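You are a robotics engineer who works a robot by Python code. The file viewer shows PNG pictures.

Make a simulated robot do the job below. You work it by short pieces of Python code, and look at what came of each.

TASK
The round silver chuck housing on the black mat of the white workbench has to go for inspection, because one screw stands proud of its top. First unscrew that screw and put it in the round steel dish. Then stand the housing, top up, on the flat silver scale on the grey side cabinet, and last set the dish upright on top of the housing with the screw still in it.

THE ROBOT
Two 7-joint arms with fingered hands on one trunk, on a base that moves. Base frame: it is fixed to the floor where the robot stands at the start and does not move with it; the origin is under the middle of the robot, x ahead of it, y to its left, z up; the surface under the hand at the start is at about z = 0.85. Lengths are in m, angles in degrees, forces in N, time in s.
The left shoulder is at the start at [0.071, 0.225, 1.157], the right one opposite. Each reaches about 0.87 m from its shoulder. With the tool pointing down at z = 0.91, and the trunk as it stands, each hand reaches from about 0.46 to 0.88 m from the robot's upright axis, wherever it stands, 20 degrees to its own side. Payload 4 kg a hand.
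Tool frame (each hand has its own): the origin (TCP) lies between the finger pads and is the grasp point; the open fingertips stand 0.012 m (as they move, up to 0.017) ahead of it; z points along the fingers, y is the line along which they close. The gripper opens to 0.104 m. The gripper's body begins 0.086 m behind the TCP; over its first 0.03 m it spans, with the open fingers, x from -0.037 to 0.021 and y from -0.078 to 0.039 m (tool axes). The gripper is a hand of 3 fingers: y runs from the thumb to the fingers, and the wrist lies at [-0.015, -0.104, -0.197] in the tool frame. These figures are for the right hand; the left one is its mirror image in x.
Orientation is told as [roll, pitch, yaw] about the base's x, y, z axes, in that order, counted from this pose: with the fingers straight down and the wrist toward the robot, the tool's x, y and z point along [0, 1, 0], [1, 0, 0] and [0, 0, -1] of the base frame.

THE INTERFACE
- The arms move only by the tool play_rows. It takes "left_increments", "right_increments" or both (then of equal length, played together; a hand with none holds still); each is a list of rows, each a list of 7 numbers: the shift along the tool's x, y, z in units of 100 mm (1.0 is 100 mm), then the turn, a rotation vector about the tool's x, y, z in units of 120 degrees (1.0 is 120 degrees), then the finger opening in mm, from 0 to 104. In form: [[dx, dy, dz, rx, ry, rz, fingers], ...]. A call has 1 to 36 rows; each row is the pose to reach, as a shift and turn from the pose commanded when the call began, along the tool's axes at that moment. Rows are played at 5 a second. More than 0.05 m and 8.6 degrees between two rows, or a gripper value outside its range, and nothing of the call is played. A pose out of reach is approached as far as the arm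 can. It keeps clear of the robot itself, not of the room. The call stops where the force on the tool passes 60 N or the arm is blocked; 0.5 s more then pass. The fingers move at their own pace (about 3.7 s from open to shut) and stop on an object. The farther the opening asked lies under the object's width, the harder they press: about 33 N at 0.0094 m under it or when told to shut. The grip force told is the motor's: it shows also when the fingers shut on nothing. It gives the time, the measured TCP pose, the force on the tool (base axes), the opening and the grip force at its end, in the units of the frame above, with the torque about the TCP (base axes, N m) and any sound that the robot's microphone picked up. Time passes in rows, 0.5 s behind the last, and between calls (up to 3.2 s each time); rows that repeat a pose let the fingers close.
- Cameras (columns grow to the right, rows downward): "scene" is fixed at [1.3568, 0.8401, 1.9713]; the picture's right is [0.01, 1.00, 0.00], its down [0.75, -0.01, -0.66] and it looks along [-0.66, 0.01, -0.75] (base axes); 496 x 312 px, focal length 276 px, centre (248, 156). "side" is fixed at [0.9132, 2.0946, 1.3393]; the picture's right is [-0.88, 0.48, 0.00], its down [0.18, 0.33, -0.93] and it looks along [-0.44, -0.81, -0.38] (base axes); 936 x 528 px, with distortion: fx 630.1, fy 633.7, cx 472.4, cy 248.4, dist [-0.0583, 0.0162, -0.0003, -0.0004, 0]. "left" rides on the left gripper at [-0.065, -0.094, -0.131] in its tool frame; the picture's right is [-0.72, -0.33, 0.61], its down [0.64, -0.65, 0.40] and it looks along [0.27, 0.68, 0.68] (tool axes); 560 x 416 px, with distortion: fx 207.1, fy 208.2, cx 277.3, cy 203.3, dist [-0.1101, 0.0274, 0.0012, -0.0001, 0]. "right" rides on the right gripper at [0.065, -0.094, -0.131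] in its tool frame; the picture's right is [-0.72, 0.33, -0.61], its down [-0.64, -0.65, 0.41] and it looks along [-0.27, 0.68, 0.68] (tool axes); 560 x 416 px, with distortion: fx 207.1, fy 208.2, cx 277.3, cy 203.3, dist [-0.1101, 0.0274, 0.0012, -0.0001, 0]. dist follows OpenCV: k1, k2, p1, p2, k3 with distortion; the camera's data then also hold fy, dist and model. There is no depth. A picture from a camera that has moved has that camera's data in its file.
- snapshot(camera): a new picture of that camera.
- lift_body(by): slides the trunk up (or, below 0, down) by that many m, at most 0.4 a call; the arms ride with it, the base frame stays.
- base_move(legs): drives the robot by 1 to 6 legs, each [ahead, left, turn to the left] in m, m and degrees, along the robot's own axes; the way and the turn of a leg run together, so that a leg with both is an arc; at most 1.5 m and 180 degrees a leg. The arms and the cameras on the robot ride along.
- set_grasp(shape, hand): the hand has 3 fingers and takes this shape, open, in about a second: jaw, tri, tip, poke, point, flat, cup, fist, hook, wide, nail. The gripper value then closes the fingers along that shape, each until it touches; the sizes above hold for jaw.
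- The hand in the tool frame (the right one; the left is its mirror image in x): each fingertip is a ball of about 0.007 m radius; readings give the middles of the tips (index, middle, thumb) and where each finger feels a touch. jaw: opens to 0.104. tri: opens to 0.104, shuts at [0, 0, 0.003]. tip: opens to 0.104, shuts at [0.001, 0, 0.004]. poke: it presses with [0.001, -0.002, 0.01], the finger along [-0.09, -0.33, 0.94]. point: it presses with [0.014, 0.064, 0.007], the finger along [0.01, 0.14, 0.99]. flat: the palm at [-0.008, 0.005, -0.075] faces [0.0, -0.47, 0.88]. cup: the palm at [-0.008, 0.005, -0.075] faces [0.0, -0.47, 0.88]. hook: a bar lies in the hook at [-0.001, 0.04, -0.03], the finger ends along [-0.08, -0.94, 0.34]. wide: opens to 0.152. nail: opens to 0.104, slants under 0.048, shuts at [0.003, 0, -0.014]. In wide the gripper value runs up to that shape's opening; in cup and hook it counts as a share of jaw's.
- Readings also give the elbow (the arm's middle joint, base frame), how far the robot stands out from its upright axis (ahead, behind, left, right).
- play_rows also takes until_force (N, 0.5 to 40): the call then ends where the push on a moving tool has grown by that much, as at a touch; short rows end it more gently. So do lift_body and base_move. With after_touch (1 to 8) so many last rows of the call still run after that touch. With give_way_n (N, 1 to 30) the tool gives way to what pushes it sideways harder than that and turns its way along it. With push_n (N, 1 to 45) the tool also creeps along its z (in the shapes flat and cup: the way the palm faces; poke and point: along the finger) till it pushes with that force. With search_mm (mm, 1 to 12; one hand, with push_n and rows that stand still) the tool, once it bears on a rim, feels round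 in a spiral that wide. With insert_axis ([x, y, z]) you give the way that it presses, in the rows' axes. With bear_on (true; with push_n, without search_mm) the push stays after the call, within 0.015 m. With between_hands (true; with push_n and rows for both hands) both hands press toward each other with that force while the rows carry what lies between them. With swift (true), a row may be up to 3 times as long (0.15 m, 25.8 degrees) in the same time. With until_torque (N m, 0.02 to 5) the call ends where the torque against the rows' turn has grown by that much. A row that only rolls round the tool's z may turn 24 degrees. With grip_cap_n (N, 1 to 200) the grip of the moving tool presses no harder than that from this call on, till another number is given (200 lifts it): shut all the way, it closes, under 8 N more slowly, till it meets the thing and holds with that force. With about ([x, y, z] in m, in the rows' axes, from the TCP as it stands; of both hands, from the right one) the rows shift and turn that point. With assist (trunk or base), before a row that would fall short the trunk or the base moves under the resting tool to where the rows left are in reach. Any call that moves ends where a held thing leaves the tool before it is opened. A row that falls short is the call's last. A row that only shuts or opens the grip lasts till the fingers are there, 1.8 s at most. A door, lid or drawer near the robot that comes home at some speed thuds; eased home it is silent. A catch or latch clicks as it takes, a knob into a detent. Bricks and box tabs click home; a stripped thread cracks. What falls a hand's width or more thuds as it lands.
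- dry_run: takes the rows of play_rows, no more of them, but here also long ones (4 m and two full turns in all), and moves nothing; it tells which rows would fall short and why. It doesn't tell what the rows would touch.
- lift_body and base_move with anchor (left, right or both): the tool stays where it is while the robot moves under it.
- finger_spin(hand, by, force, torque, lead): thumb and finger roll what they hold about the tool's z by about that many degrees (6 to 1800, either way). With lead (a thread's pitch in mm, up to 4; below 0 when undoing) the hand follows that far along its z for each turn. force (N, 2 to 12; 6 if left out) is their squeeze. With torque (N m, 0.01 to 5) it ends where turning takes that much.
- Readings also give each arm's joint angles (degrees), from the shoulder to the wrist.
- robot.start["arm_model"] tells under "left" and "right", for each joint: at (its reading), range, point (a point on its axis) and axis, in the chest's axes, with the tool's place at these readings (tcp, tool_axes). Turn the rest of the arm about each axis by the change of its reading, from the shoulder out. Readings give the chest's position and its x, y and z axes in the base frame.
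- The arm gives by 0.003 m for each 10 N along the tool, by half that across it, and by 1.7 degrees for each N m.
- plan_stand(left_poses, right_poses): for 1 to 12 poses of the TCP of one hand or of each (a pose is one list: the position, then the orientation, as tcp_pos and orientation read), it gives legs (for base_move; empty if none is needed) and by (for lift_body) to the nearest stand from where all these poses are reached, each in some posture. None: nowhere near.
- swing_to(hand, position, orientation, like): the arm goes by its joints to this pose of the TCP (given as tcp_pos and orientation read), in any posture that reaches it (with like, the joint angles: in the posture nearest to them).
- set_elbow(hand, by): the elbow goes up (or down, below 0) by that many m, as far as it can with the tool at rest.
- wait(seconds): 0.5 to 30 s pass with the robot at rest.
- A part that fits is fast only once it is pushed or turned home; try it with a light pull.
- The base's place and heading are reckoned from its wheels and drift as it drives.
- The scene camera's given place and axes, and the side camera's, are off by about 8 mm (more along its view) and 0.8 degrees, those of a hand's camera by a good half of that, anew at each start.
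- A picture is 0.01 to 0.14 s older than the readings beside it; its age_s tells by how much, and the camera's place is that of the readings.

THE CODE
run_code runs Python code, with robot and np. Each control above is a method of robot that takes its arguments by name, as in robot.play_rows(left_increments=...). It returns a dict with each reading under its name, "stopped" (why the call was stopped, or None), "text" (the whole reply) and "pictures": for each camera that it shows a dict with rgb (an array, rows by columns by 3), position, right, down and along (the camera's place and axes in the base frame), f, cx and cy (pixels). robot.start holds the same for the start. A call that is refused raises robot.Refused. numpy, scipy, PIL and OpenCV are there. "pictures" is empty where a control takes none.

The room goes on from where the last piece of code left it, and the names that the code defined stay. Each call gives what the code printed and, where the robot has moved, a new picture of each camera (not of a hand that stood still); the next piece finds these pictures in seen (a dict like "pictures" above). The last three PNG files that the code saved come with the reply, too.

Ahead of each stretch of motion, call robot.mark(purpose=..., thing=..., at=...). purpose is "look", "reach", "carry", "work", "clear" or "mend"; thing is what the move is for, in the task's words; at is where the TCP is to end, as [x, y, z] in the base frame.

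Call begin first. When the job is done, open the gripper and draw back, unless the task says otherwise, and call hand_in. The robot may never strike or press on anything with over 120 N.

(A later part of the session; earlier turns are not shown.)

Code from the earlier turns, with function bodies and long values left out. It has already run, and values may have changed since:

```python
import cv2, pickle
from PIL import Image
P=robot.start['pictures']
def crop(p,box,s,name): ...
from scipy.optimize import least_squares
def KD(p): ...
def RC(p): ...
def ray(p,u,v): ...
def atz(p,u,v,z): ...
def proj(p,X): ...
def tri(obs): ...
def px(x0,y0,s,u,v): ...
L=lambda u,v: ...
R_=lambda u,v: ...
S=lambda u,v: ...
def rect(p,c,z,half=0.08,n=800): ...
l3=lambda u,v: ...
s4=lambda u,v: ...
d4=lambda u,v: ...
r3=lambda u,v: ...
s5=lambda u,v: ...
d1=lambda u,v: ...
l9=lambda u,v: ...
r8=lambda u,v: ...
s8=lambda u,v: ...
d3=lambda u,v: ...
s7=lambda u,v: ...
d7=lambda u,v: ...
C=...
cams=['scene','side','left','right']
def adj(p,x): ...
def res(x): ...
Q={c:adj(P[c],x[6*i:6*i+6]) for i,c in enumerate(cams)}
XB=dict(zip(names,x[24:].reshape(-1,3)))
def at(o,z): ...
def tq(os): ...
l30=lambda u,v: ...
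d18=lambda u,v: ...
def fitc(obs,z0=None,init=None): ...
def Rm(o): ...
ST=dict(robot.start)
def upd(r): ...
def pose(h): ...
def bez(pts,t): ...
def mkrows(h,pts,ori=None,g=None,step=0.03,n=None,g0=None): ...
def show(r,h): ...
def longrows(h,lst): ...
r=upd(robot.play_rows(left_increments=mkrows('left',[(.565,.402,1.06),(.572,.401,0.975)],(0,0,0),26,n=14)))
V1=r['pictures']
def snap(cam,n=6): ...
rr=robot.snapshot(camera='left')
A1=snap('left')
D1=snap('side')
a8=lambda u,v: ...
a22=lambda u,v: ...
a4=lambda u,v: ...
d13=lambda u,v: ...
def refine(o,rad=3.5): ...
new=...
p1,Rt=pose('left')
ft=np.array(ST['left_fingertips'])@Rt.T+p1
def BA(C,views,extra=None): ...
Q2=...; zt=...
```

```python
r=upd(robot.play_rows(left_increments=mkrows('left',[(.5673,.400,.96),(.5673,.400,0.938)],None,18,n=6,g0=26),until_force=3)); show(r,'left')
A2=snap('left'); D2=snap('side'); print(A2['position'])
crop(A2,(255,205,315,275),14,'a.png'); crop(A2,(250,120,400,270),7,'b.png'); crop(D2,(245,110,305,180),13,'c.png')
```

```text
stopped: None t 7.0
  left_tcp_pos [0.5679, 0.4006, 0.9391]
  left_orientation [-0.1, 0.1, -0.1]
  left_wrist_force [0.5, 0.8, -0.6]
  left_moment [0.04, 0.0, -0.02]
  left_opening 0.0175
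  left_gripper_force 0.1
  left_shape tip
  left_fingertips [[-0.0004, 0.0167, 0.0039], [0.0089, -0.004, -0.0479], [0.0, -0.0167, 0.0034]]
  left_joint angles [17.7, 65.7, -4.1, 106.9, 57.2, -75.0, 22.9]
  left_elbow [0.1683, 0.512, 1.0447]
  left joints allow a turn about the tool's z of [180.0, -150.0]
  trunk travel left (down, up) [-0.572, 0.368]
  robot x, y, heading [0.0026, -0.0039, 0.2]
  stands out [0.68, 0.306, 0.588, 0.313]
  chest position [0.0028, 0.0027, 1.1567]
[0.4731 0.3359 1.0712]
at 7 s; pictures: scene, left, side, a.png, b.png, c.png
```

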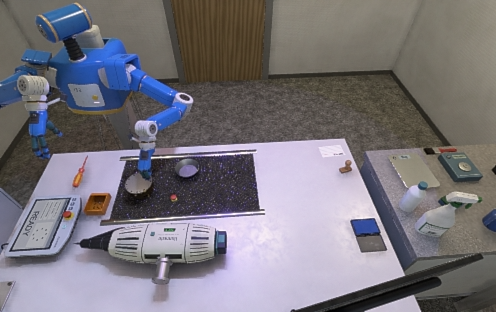

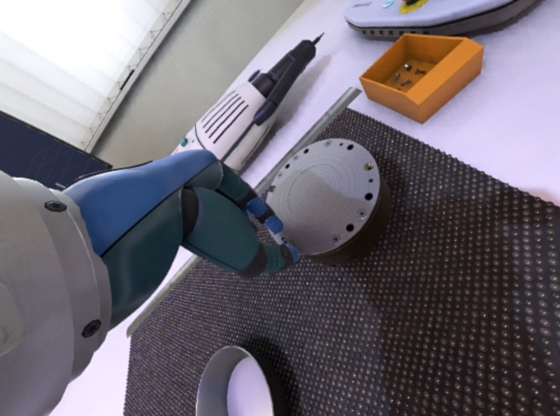

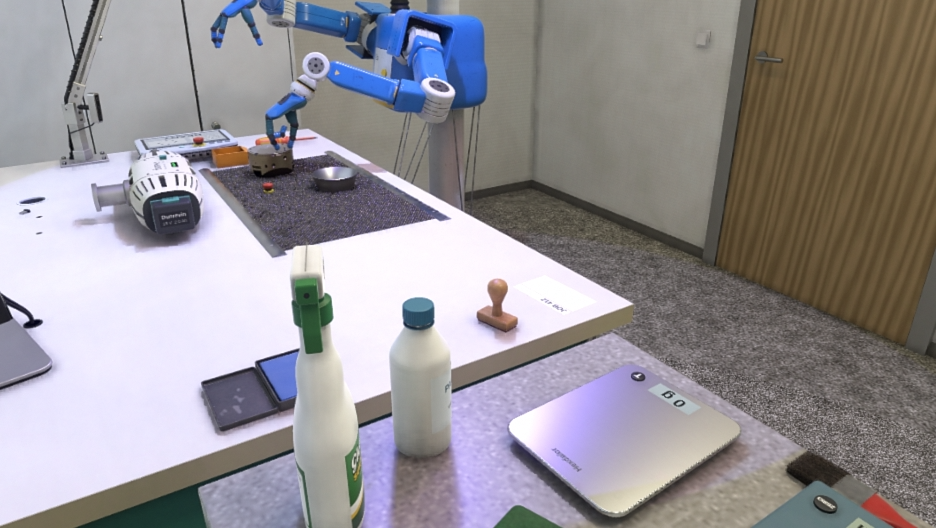

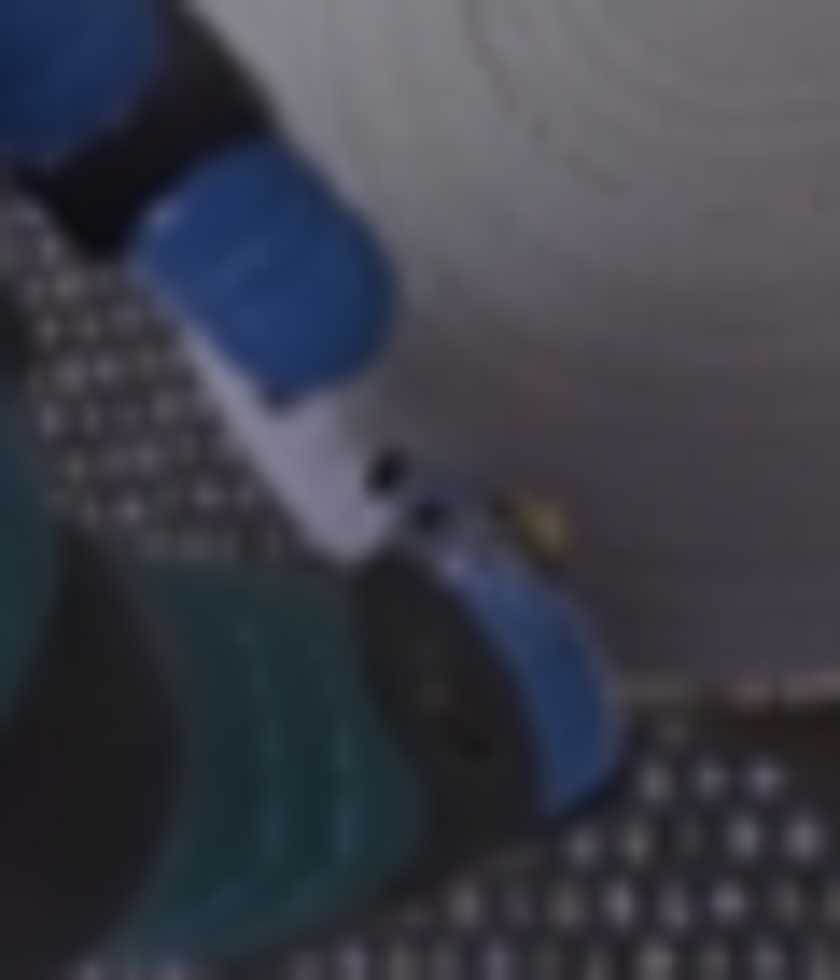

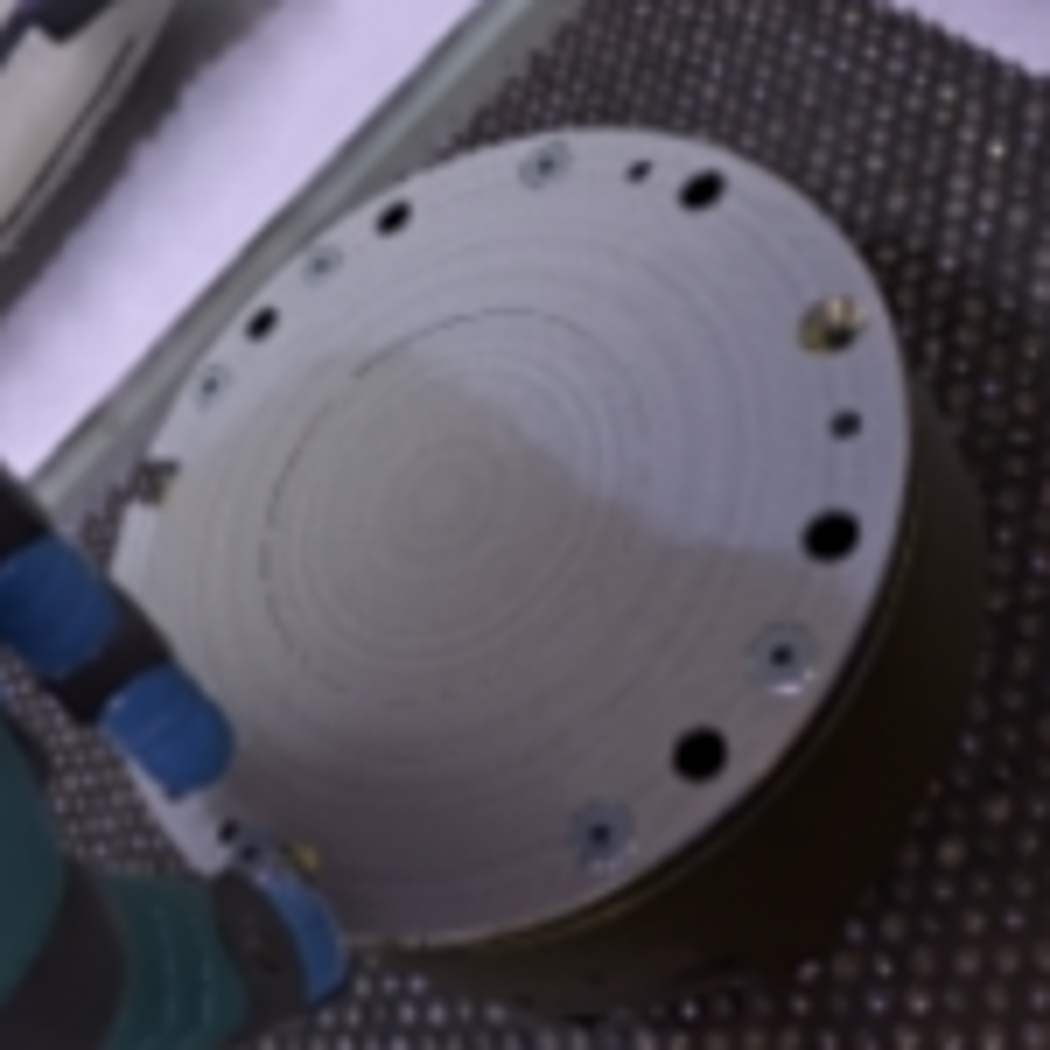

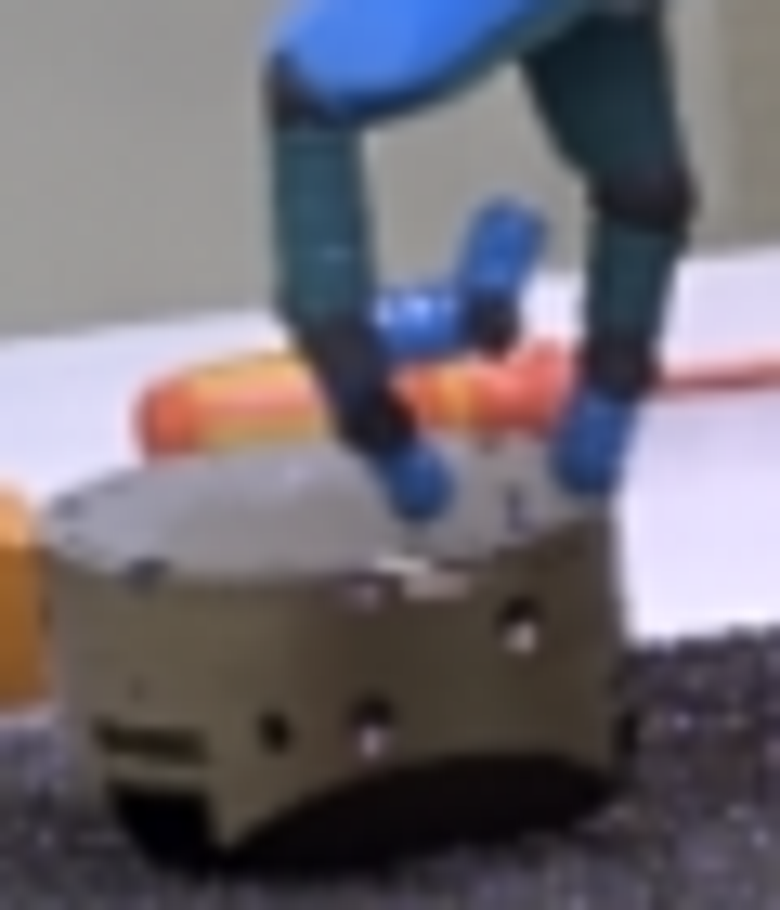

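```python
P['L2']=A2
b7=lambda u,v:('L2',*px(250,120,7,u,v)); b14=lambda u,v:('L2',*px(255,205,14,u,v)); a12=lambda u,v:('L1',*px(245,205,12,u,v))
for k,o in {'h1':b7(262,323),'h2':b7(394,217),'h3':b7(702,190),'h4':b7(831,536),'h5':b7(699,755),'head':b14(430,513)}.items(): C[k]=[q for q in C[k] if q[0]!='L2']+[o]
C['h8']=[a22(313,358),b14(387,471),l30(315,348)]
C['head']=[q for q in C['head'] if q[0]!='side']+[d13(513,490)]
p2,Rt=pose('left'); ft2=np.array(ST['left_fingertips'])@Rt.T+p2
ex=[(d13(370,306),ft[0],.5),(d13(572,283),ft[2],.5),(a12(357,222),ft[0],1.0),(d13(418,483),ft2[0],.5),(d13(588,462),ft2[2],.5),(b14(296,300),ft2[0],1.0)]
Q3,X3,x3=BA(C,[('L1','left'),('L2','left')],ex)
print({k:X3[k] for k in('h1','h4','h6','head','m1')}); print(ft2,(ft2[0]+ft2[2])/2)
print((proj(Q3['L2'],ft2)+.5-[255,205])*14,(proj(Q3['side'],ft2)+.5-[245,110])*13)
im=np.array(Image.open('a.png'))
for f in (ft2[0],ft2[2]):
    c=(proj(Q3['L2'],f)[0]+.5-[255,205])*14; d=np.linalg.norm(f-Q3['L2']['position'])
    cv2.circle(im,tuple(int(v) for v in c),int(.007/d*207*14),(0,255,0),1)
Image.fromarray(im).save('a.png')
```

```text
scene [-0.01    0.0043 -0.0178] [0.5041 0.2557 0.0806]
side [-0.0001 -0.0036  0.0006] [ 0.6287 -0.2766  0.149 ]
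left [-0.006  -0.0004  0.0002] [ 0.0916  0.2249 -0.3904]
right [-0.001  -0.0004 -0.0002] [-0.3005  0.2572 -0.0718]
L1 [ 0.0016 -0.0006 -0.0003] [-0.0474 -0.0829 -0.08  ]
L2 [ 0.0013  0.0009 -0.0001] [0.0288 0.0179 0.1447]
{'h1': array([0.6494, 0.3623, 0.9239]), 'h4': array([0.5553, 0.3236, 0.9238]), 'h6': array([0.5896, 0.4081, 0.9239]), 'head': array([0.567 , 0.3999, 0.9314]), 'm1': array([0.7443, 0.2445, 0.8505])}
[[0.5846 0.4002 0.9352]
 [0.564  0.4096 0.987 ]
 [0.5512 0.4006 0.9357]] [0.5679 0.4004 0.9355]
[[ 295.4049  292.1419]
 [-350.8786  365.7385]
 [ 474.9016  713.9204]] [[423.2157 481.7453]
 [506.5401 227.6371]
 [585.9411 460.1105]]
at 7 s; pictures: a.png
```

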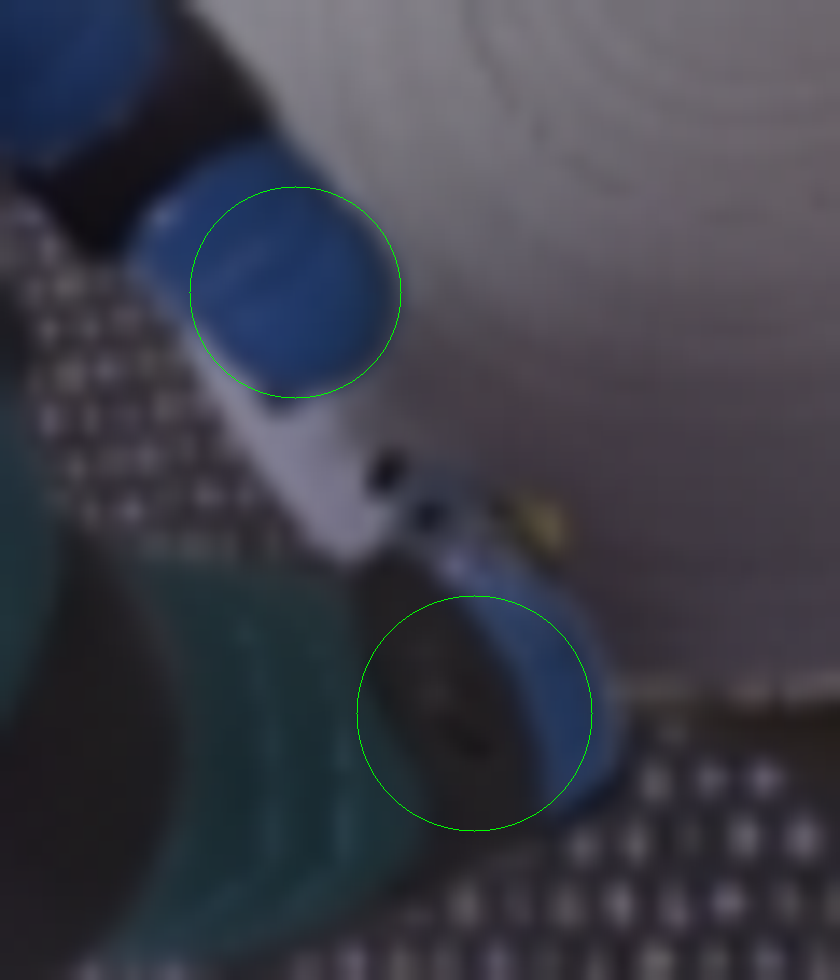

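```python
r=upd(robot.play_rows(left_increments=[[-.003,-.006,.02,0,0,0,14],[-.004,-.008,.032,0,0,0,14],[-.004,-.008,.039,0,0,0,14]],until_force=2.5)); show(r,'left')
A3=snap('left'); D3=snap('side')
crop(A3,(255,205,315,275),14,'a.png'); crop(D3,(245,110,305,180),13,'c.png')
```

```text
stopped: stopped in row 3 (left hand): the force on the tool changed by as much as was asked; the commanded pose now lies on the row's line, as far along as the tool got t 8.6
  left_tcp_pos [0.5672, 0.4001, 0.9366]
  left_orientation [-0.1, 0.1, -0.1]
  left_wrist_force [0.6, 0.3, 1.7]
  left_moment [-0.02, -0.02, -0.02]
  left_opening 0.016
  left_gripper_force 0.1
  left_shape tip
  left_fingertips [[0.0003, 0.0154, 0.0044], [0.0089, -0.004, -0.0479], [-0.0002, -0.0145, 0.0029]]
  left_touch [[-0.0032, 0.0165, 0.0124], None, None]
  left_joint angles [17.3, 65.5, -4.1, 107.1, 56.9, -74.6, 23.0]
  left_elbow [0.1674, 0.5131, 1.0422]
  left joints allow a turn about the tool's z of [180.0, -150.0]
  trunk travel left (down, up) [-0.573, 0.367]
  robot x, y, heading [0.0026, -0.0039, 0.2]
  stands out [0.679, 0.306, 0.588, 0.313]
  chest position [0.0024, 0.0024, 1.1567]
  stopped in row 3 (left hand) the force on the tool changed by as much as was asked; the commanded pose now lies on the row's line, as far along as the tool got
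at 9 s; pictures: scene, side, a.png, c.png
```

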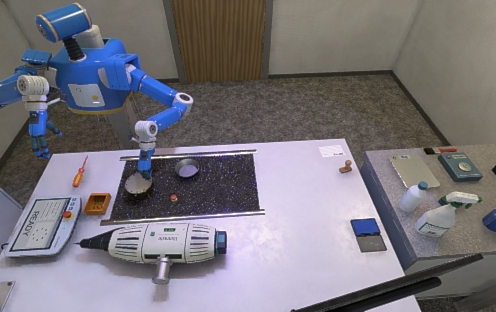

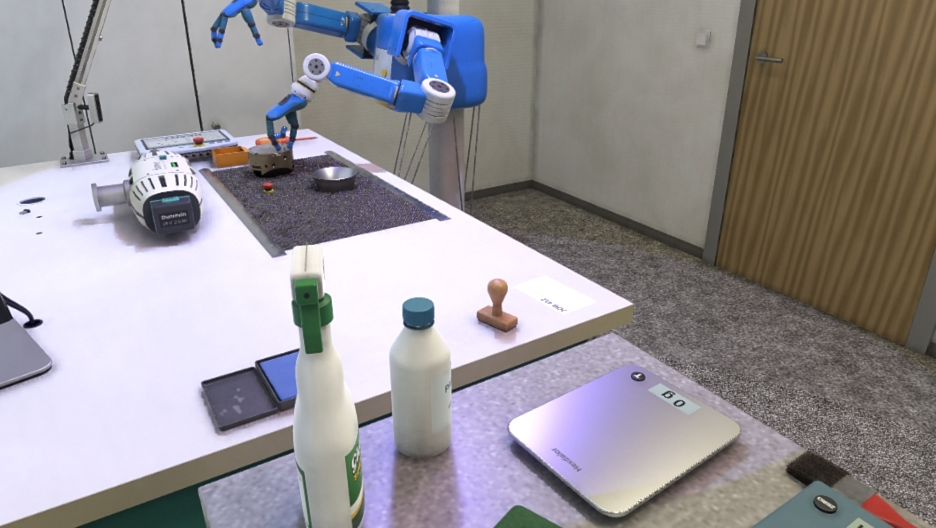

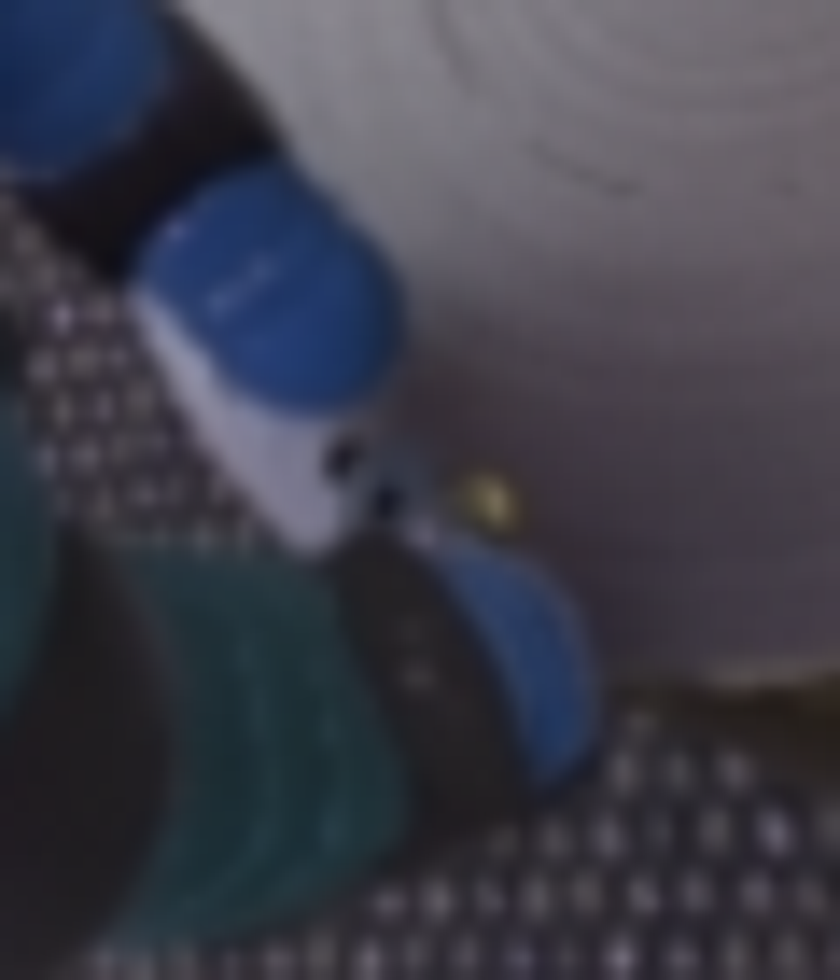

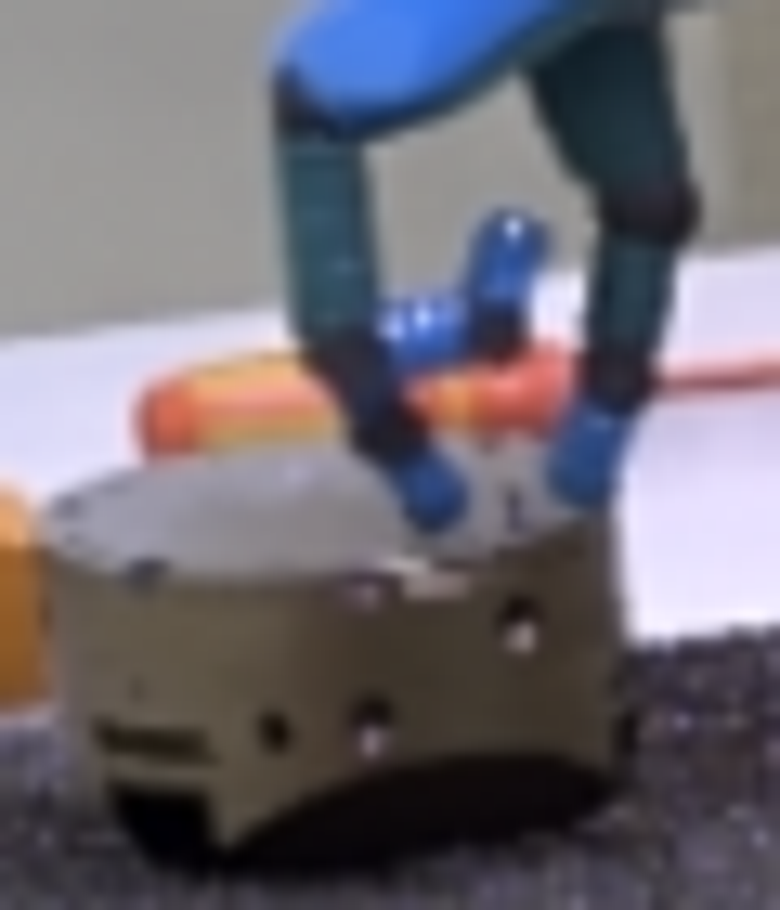

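```python
robot.mark(purpose='work',thing='screw that stands proud of the chuck housing',at=[0.567,0.400,0.942])
r=upd(robot.finger_spin(hand='left',by=-1800,force=6,lead=-0.7)); print(r['text'])
A3=snap('left'); D3=snap('side')
crop(A3,(255,205,315,275),14,'a.png'); crop(D3,(245,110,305,180),13,'c.png')
```

```text
time_s: 18.1
left_tcp_pos: [0.5675, 0.4001, 0.9425]
left_orientation: [0.1, -0.3, 68.2]
left_wrist_force: [-0.2, -0.4, 1.6]
left_mean force: [0.27, -0.32, 0.96]
left_moment: [0.01, -0.03, 0.0]
left_opening: 0.0
left_gripper_force: 3.0
left_shape: tip
left_fingertips: [[0.0, 0.0051, 0.0043], [0.0092, -0.0043, -0.0519], [-0.0006, -0.0066, 0.0038]]
left_joint angles: [38.8, 62.1, -27.9, 105.1, 35.6, -112.4, 94.4]
left_elbow: [0.2507, 0.4801, 1.0663]
right_tcp_pos: [0.6039, 0.1, 1.18]
right_orientation: [-0.1, 0.1, 0.0]
right_wrist_force: [-0.4, 0.3, -0.5]
right_mean force: [0.16, 0.03, 0.08]
right_moment: [0.01, -0.03, 0.01]
right_opening: 0.1038
right_gripper_force: 0.0
right_shape: jaw
right_fingertips: [[0.0066, 0.0584, 0.0025], [-0.0109, 0.059, 0.004], [0.0, -0.059, 0.0021]]
right_joint angles: [100.9, 22.3, -53.7, 75.7, 60.6, -100.1, 67.0]
right_elbow: [0.4011, -0.1982, 1.2563]
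trunk travel left (down, up): [-0.572, 0.368]
robot x, y, heading: [0.0026, -0.0039, 0.2]
stands out: [0.679, 0.305, 0.561, 0.313]
chest position: [0.0027, 0.003, 1.1568]
chest axes: [[1.0, 0.0, -0.0027], [0.0, 1.0, -0.0015], [0.0027, 0.0015, 1.0]]
fingers rolled: -60.0
strokes: 2
stopped: the grip shut on nothing
at 18 s; pictures: scene, left, side, a.png, c.png
```

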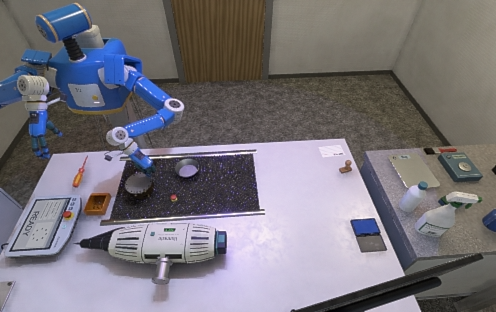

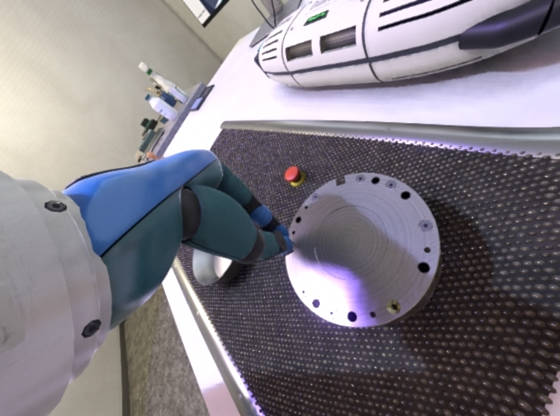

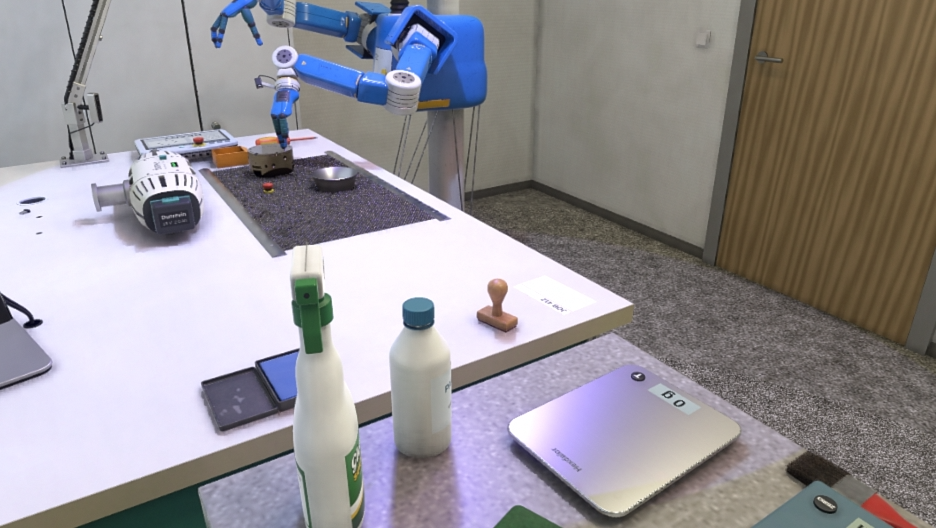

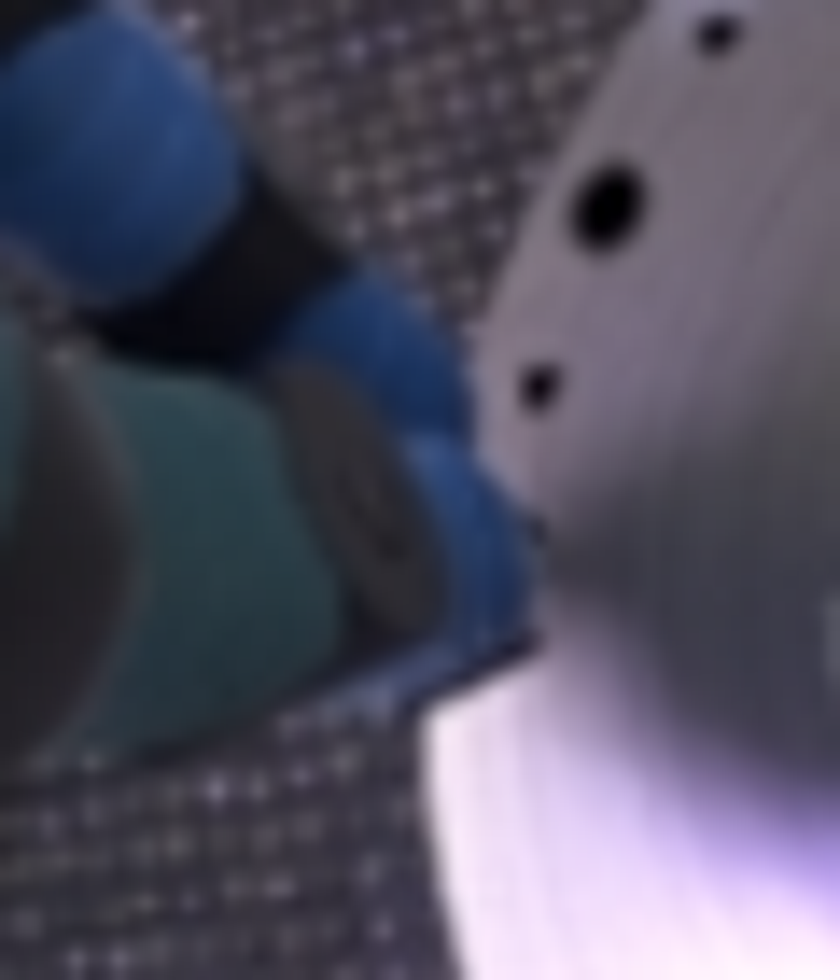

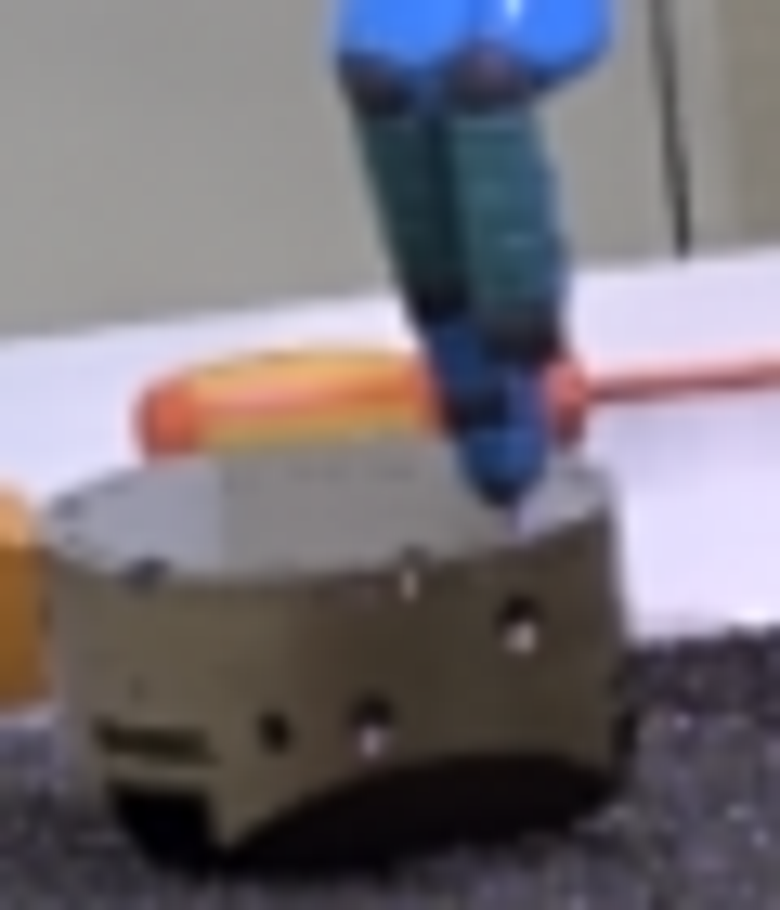

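```python
robot.mark(purpose='mend',thing='screw that stands proud of the chuck housing',at=[0.567,0.400,0.937])
r=upd(robot.play_rows(left_increments=[[0,0,0,0,0,0,18]])); show(r,'left')
A4=snap('left'); D4=snap('side'); print(A4['position'])
crop(A4,(255,205,315,275),14,'a.png'); crop(A4,(275,165,450,335),6,'b.png'); crop(D4,(245,110,305,180),13,'c.png')
```

```text
stopped: None t 19.3
  left_tcp_pos [0.5687, 0.4011, 0.9416]
  left_orientation [0.1, -0.3, 68.2]
  left_wrist_force [0.7, -0.6, 0.1]
  left_mean force [0.32, -0.21, 0.33]
  left_moment [0.02, 0.02, -0.01]
  left_opening 0.0154
  left_gripper_force 0.1
  left_shape tip
  left_fingertips [[-0.0002, 0.0161, 0.0038], [0.0081, -0.0033, -0.0465], [-0.0008, -0.0174, 0.0036]]
  left_joint angles [38.8, 62.1, -28.0, 105.1, 35.6, -112.4, 94.4]
  left_elbow [0.2507, 0.4801, 1.0663]
  left joints allow a turn about the tool's z of [250.0, -80.0]
  trunk travel left (down, up) [-0.572, 0.368]
  robot x, y, heading [0.0026, -0.0039, 0.2]
  stands out [0.68, 0.305, 0.561, 0.313]
  chest position [0.0029, 0.0033, 1.1568]
[0.5914 0.2882 1.0713]
at 19 s; pictures: scene, left, side, a.png, b.png, c.png
```

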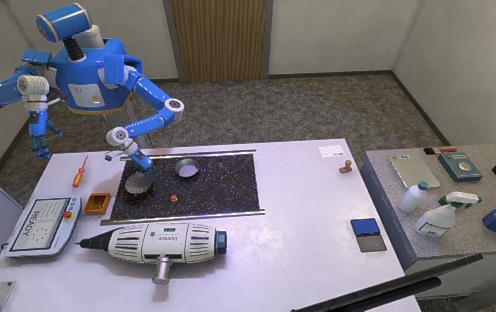

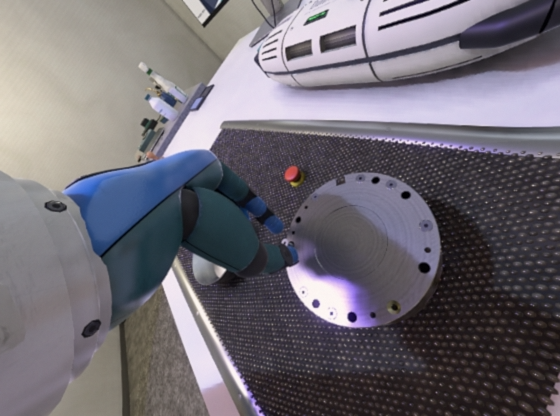

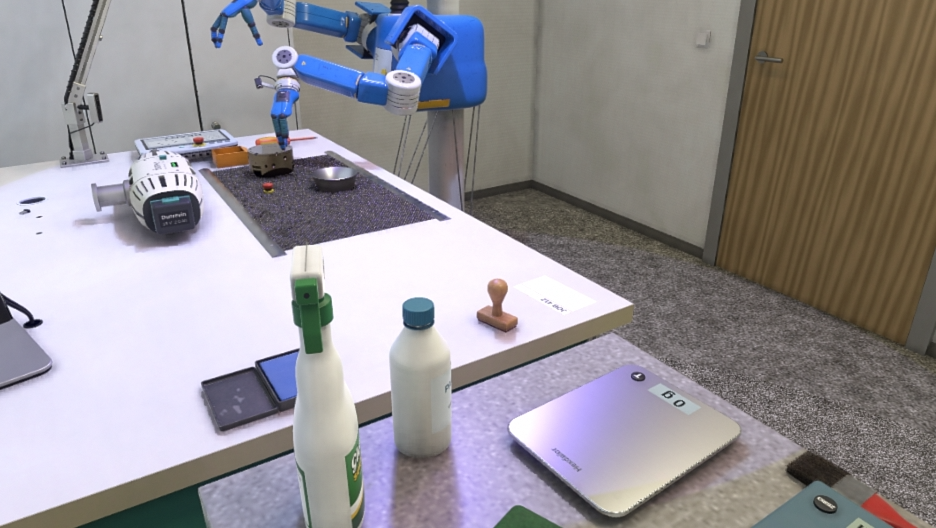

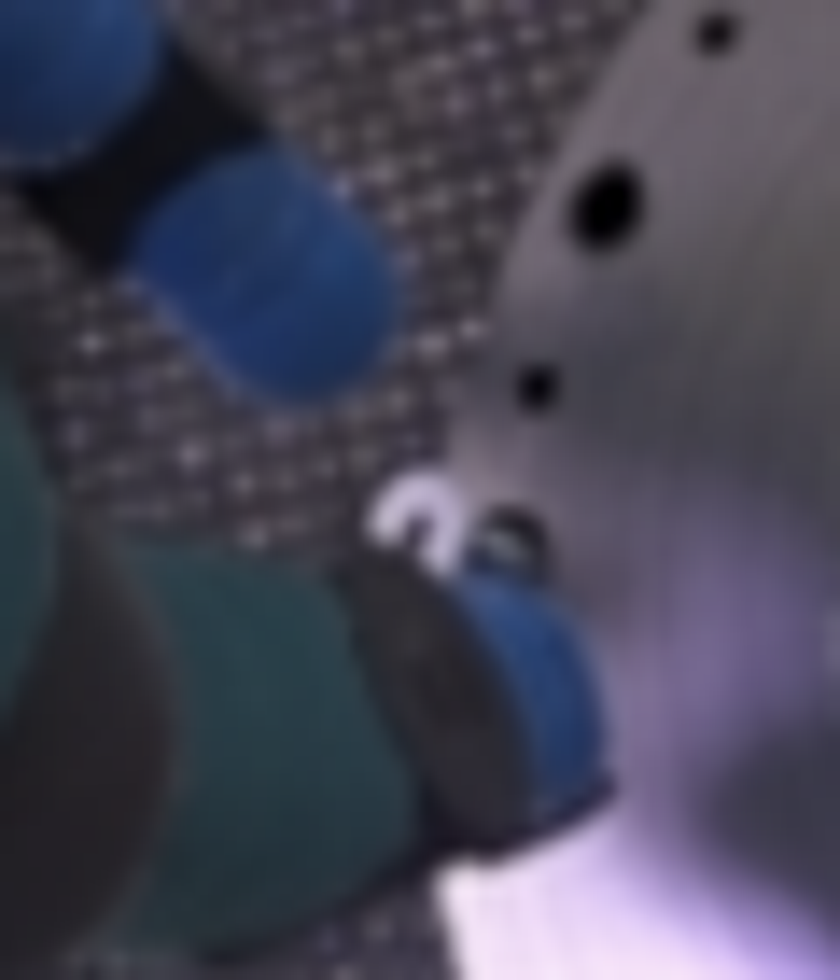

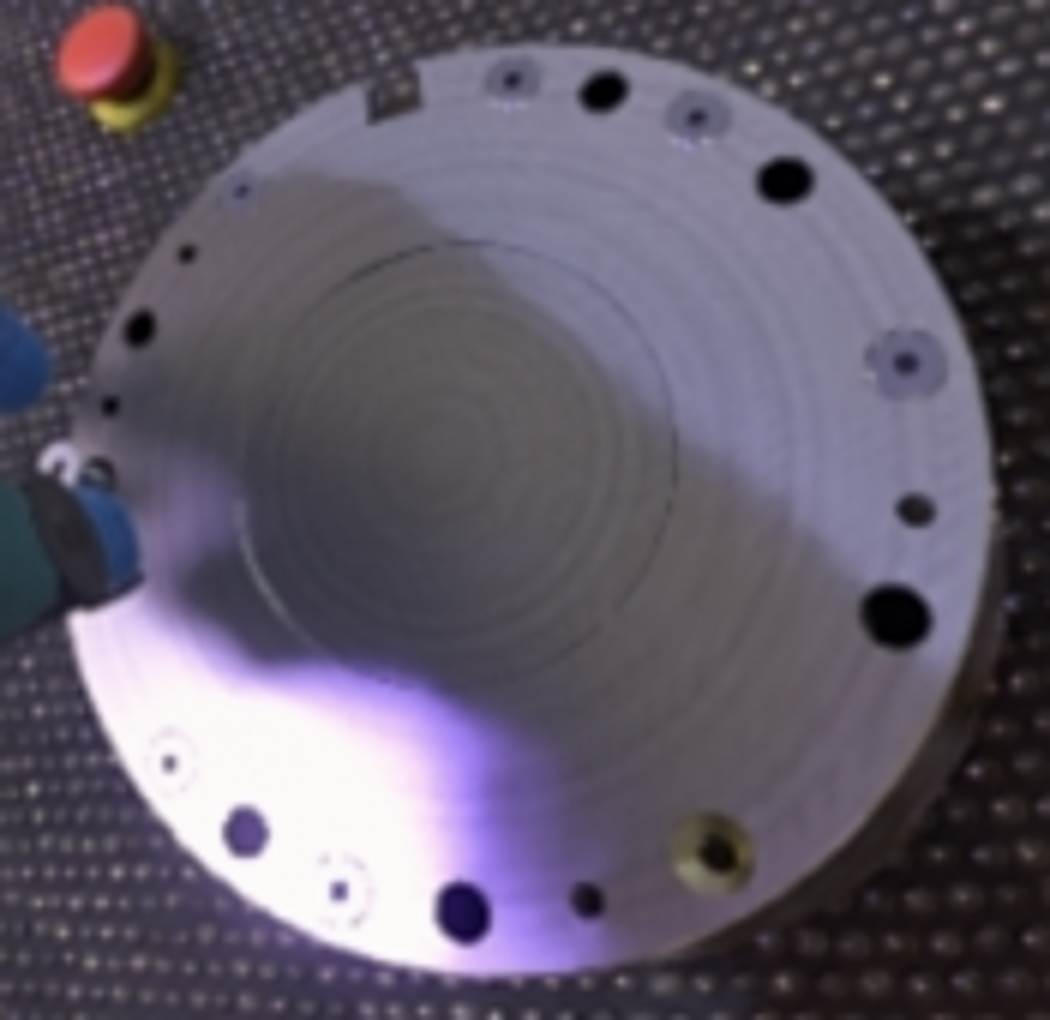

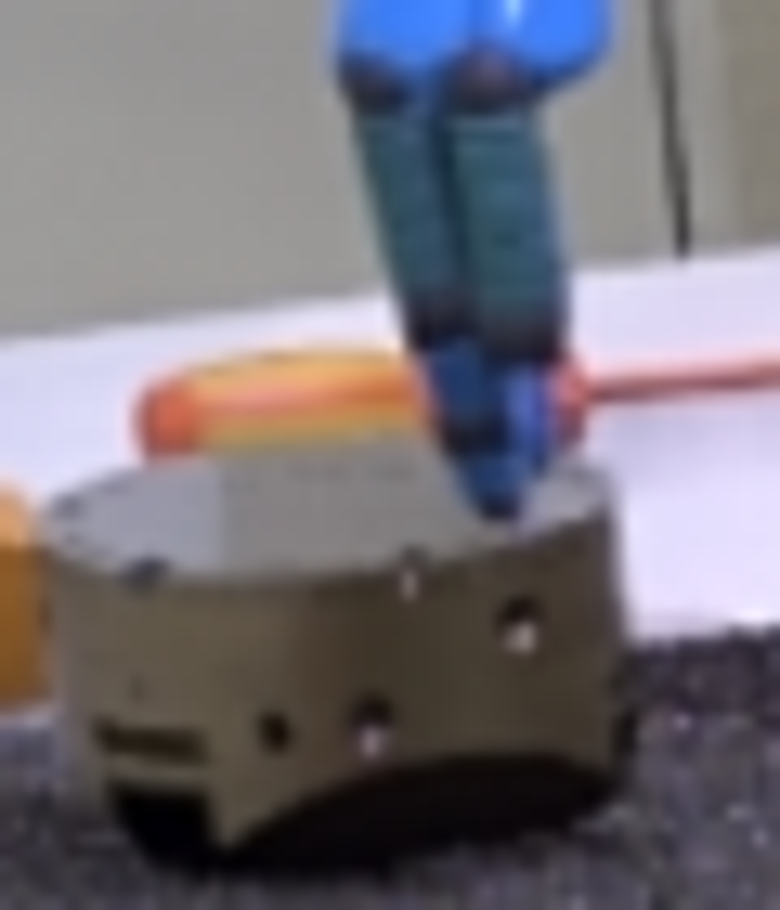

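```python
P['L4']=A4
c6=lambda u,v:('L4',*px(275,165,6,u,v)); c14=lambda u,v:('L4',*px(255,205,14,u,v))
for k,o in {'h1':c6(603,91),'h2':c6(785,180),'h3':c6(896,616),'h4':c6(463,913),'h5':c6(245,832),'h6':c14(607,208),'h7':c14(716,33),'h8':c14(537,386),'head':c14(418,527),'btn':c6(100,50)}.items(): C[k]=[q for q in C[k] if q[0]!='L4']+[o]
p4,Rt=pose('left'); p4=np.array([.5681,.4006,.942]); ft4=np.array(ST['left_fingertips'])@Rt.T+p4
ex4=ex+[(c14(298,303),ft4[0],1.0)]
Q4,X4,x4=BA(C,[('L1','left'),('L2','left'),('L4','left')],ex4)
print({k:X4[k] for k in('h1','h4','h6','head','m1')}); print(ft4,(ft4[0]+ft4[2])/2)
print((proj(Q4['L4'],ft4)+.5-[255,205])*14,(proj(Q4['side'],ft4)+.5-[245,110])*13)
for n in ['head']+['h%d'%k for k in range(1,9)]: print(n,X4[n],[(c,np.round(proj(Q4[c],X4[n])[0]-[u,v],1).tolist()) for c,u,v in C[n]])
Q=Q4
print(fitc([c6(530,43),c6(995,520),c6(500,976),c6(180,830),c6(850,160),c6(230,178),c6(850,836)],z0=X4['h1'][2],init=[.6,.36,.059]))
crop(D2,(265,125,300,155),28,'a.png'); crop(P['side'],(200,0,280,55),13,'b.png')
```

```text
scene [-0.0098  0.0046 -0.0184] [0.5004 0.2901 0.0916]
side [-0.0002 -0.0036  0.0006] [ 0.6325 -0.2476  0.153 ]
left [-0.0056 -0.0005  0.001 ] [ 0.1234  0.3308 -0.3639]
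right [-0.0008 -0.0004 -0.0004] [-0.2567  0.2827 -0.0245]
L1 [ 0.0016 -0.0005 -0.0005] [-0.0472 -0.0482 -0.0831]
L2 [ 0.0011  0.001  -0.0004] [0.0384 0.0428 0.1424]
L4 [ 0.0008 -0.0002  0.0006] [-0.0016 -0.0063 -0.0339]
{'h1': array([0.6491, 0.3626, 0.9241]), 'h4': array([0.5552, 0.3237, 0.924 ]), 'h6': array([0.5895, 0.4083, 0.9241]), 'head': array([0.5665, 0.3999, 0.9323]), 'm1': array([0.7441, 0.2449, 0.8507])}
[[0.5743 0.4155 0.9383]
 [0.5593 0.4003 0.9885]
 [0.5624 0.3842 0.9383]] [0.5683 0.3998 0.9383]
[[ 289.0762  282.991 ]
 [-328.1226  334.4864]
 [ 485.3271  696.2939]] [[488.6755 477.2741]
 [517.7547 210.0126]
 [511.4445 438.3141]]
head [0.5665 0.3999 0.9323] [('L1', [0.0, -0.0]), ('left', [-0.1, -0.1]), ('L2', [-0.1, 0.2]), ('side', [-0.0, -0.4]), ('L4', [0.3, 0.1])]
h1 [0.6491 0.3626 0.9241] [('left', [-0.0, 0.1]), ('right', [-0.0, -0.0]), ('scene', [0.0, -0.1]), ('L1', [0.0, 0.0]), ('L2', [-0.0, -0.0]), ('L4', [0.1, -0.0])]
h2 [0.6457 0.3363 0.9242] [('left', [0.0, 0.0]), ('right', [-0.0, 0.1]), ('scene', [-0.1, 0.0]), ('L1', [-0.1, -0.0]), ('L2', [-0.0, 0.1]), ('L4', [0.0, -0.0])]
h3 [0.6068 0.3043 0.9241] [('left', [0.1, -0.1]), ('right', [0.1, -0.1]), ('scene', [0.2, -0.2]), ('L1', [-0.0, -0.1]), ('L2', [0.1, 0.1]), ('L4', [-0.0, -0.0])]
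h4 [0.5552 0.3237 0.924 ] [('left', [0.2, -0.0]), ('right', [-0.1, -0.0]), ('scene', [-0.1, 0.0]), ('L1', [-0.0, 0.1]), ('L2', [0.0, -0.1]), ('L4', [-0.0, -0.0])]
h5 [0.5445 0.3499 0.924 ] [('left', [-0.0, 0.1]), ('scene', [-0.1, 0.3]), ('L1', [0.0, 0.1]), ('L2', [-0.1, -0.1]), ('L4', [-0.0, 0.1])]
h6 [0.5895 0.4083 0.9241] [('left', [-0.0, 0.1]), ('scene', [0.0, -0.0]), ('L1', [0.1, -0.1]), ('L4', [-0.0, -0.0])]
h7 [0.6033 0.4084 0.9241] [('left', [-0.0, -0.1]), ('right', [-0.0, 0.1]), ('L1', [0.0, 0.1]), ('L4', [0.0, -0.1])]
h8 [0.5772 0.4051 0.9239] [('L1', [-0.1, -0.2]), ('L2', [0.0, 0.1]), ('left', [-0.1, 0.0]), ('L4', [0.0, 0.1])]
(array([0.5973, 0.3551, 0.0585]), array([-0.6,  0.1, -0.1, -0.2,  0. ,  0.7,  0.1]))
at 19 s; pictures: a.png, b.png
```

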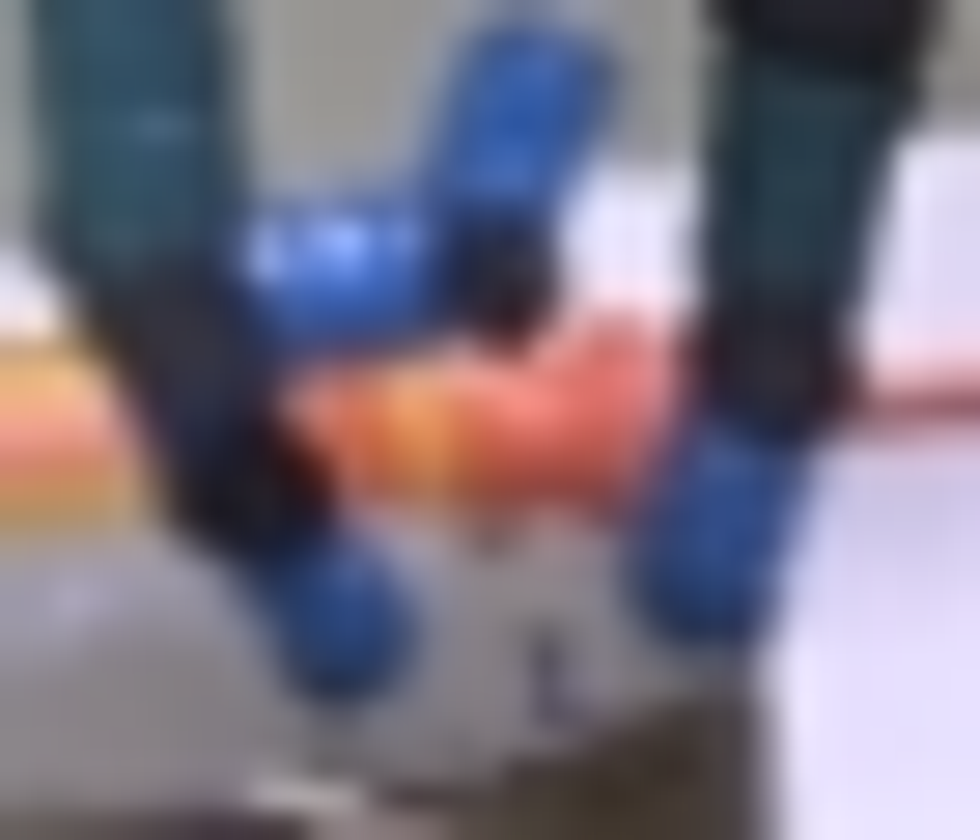

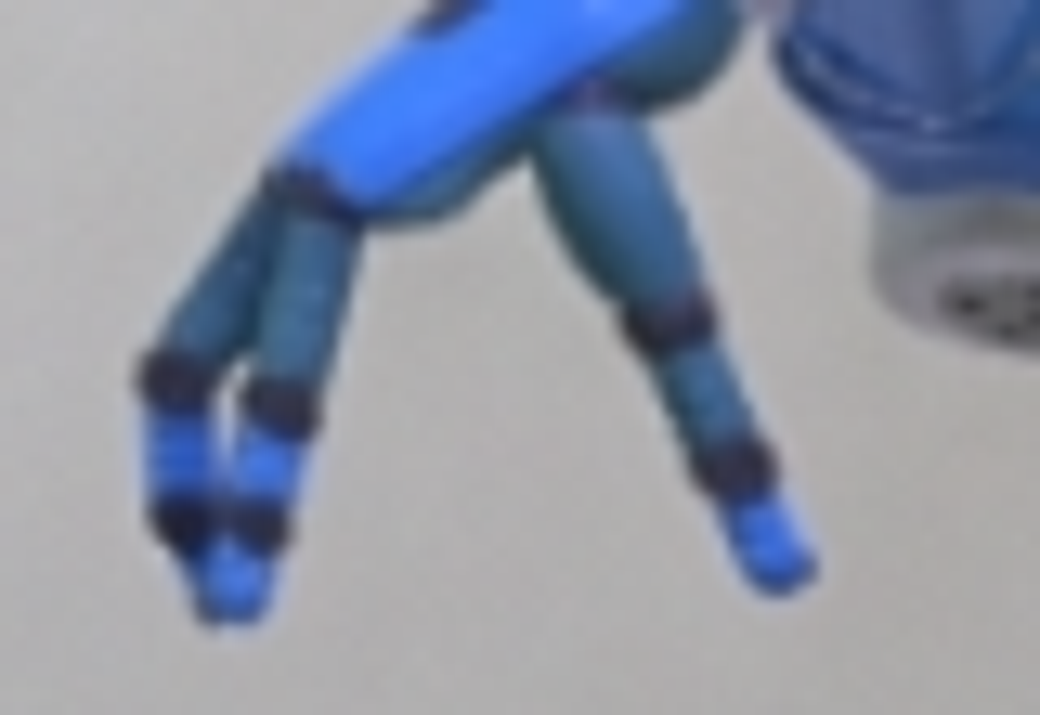

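```python
def ease(n):
    # trapezoid speed profile
    w=np.minimum(1,np.minimum(np.arange(1,n+1),np.arange(n,0,-1))/3.0); return np.cumsum(w)/w.sum()
_,Rt=pose('left'); d=Rt.T@np.array([-.0007,.0003,0])*10
rows=[[float(d[0]*e),float(d[1]*e),float(.035*e),0,0,float(178*e/120),18] for e in ease(13)]
rows+=[[float(d[0]),float(d[1]),.052,0,0,178/120,15]]
print(robot.dry_run(left_increments=rows)['text'])
r=upd(robot.play_rows(left_increments=rows)); show(r,'left')
A5=snap('left'); D5=snap('side')
crop(A5,(255,205,315,275),14,'a.png'); crop(D5,(245,110,305,180),13,'c.png')
```

```text
every row is in reach
left fingertips at the last pose, as now bent (base frame): [[0.561, 0.385, 0.932], [0.575, 0.4, 0.983], [0.572, 0.416, 0.933]]
stopped: None t 22.5
  left_tcp_pos [0.5673, 0.4005, 0.9365]
  left_orientation [-0.2, 0.4, -110.2]
  left_wrist_force [0.2, 0.2, 0.0]
  left_moment [0.05, 0.02, 0.0]
  left_opening 0.0135
  left_gripper_force 0.2
  left_shape tip
  left_fingertips [[-0.0001, 0.0148, 0.0038], [0.0081, -0.0033, -0.0465], [0.0002, -0.0148, 0.0031]]
  left_joint angles [52.7, 60.9, -33.0, 57.0, 105.5, -108.5, -102.0]
  left_elbow [0.2958, 0.4594, 1.1014]
  left joints allow a turn about the tool's z of [70.0, -260.0]
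  trunk travel left (down, up) [-0.572, 0.368]
  robot x, y, heading [0.0026, -0.0039, 0.2]
  stands out [0.68, 0.305, 0.552, 0.313]
  chest position [0.0026, 0.002, 1.1563]
at 22 s; pictures: scene, left, side, a.png, c.png
```

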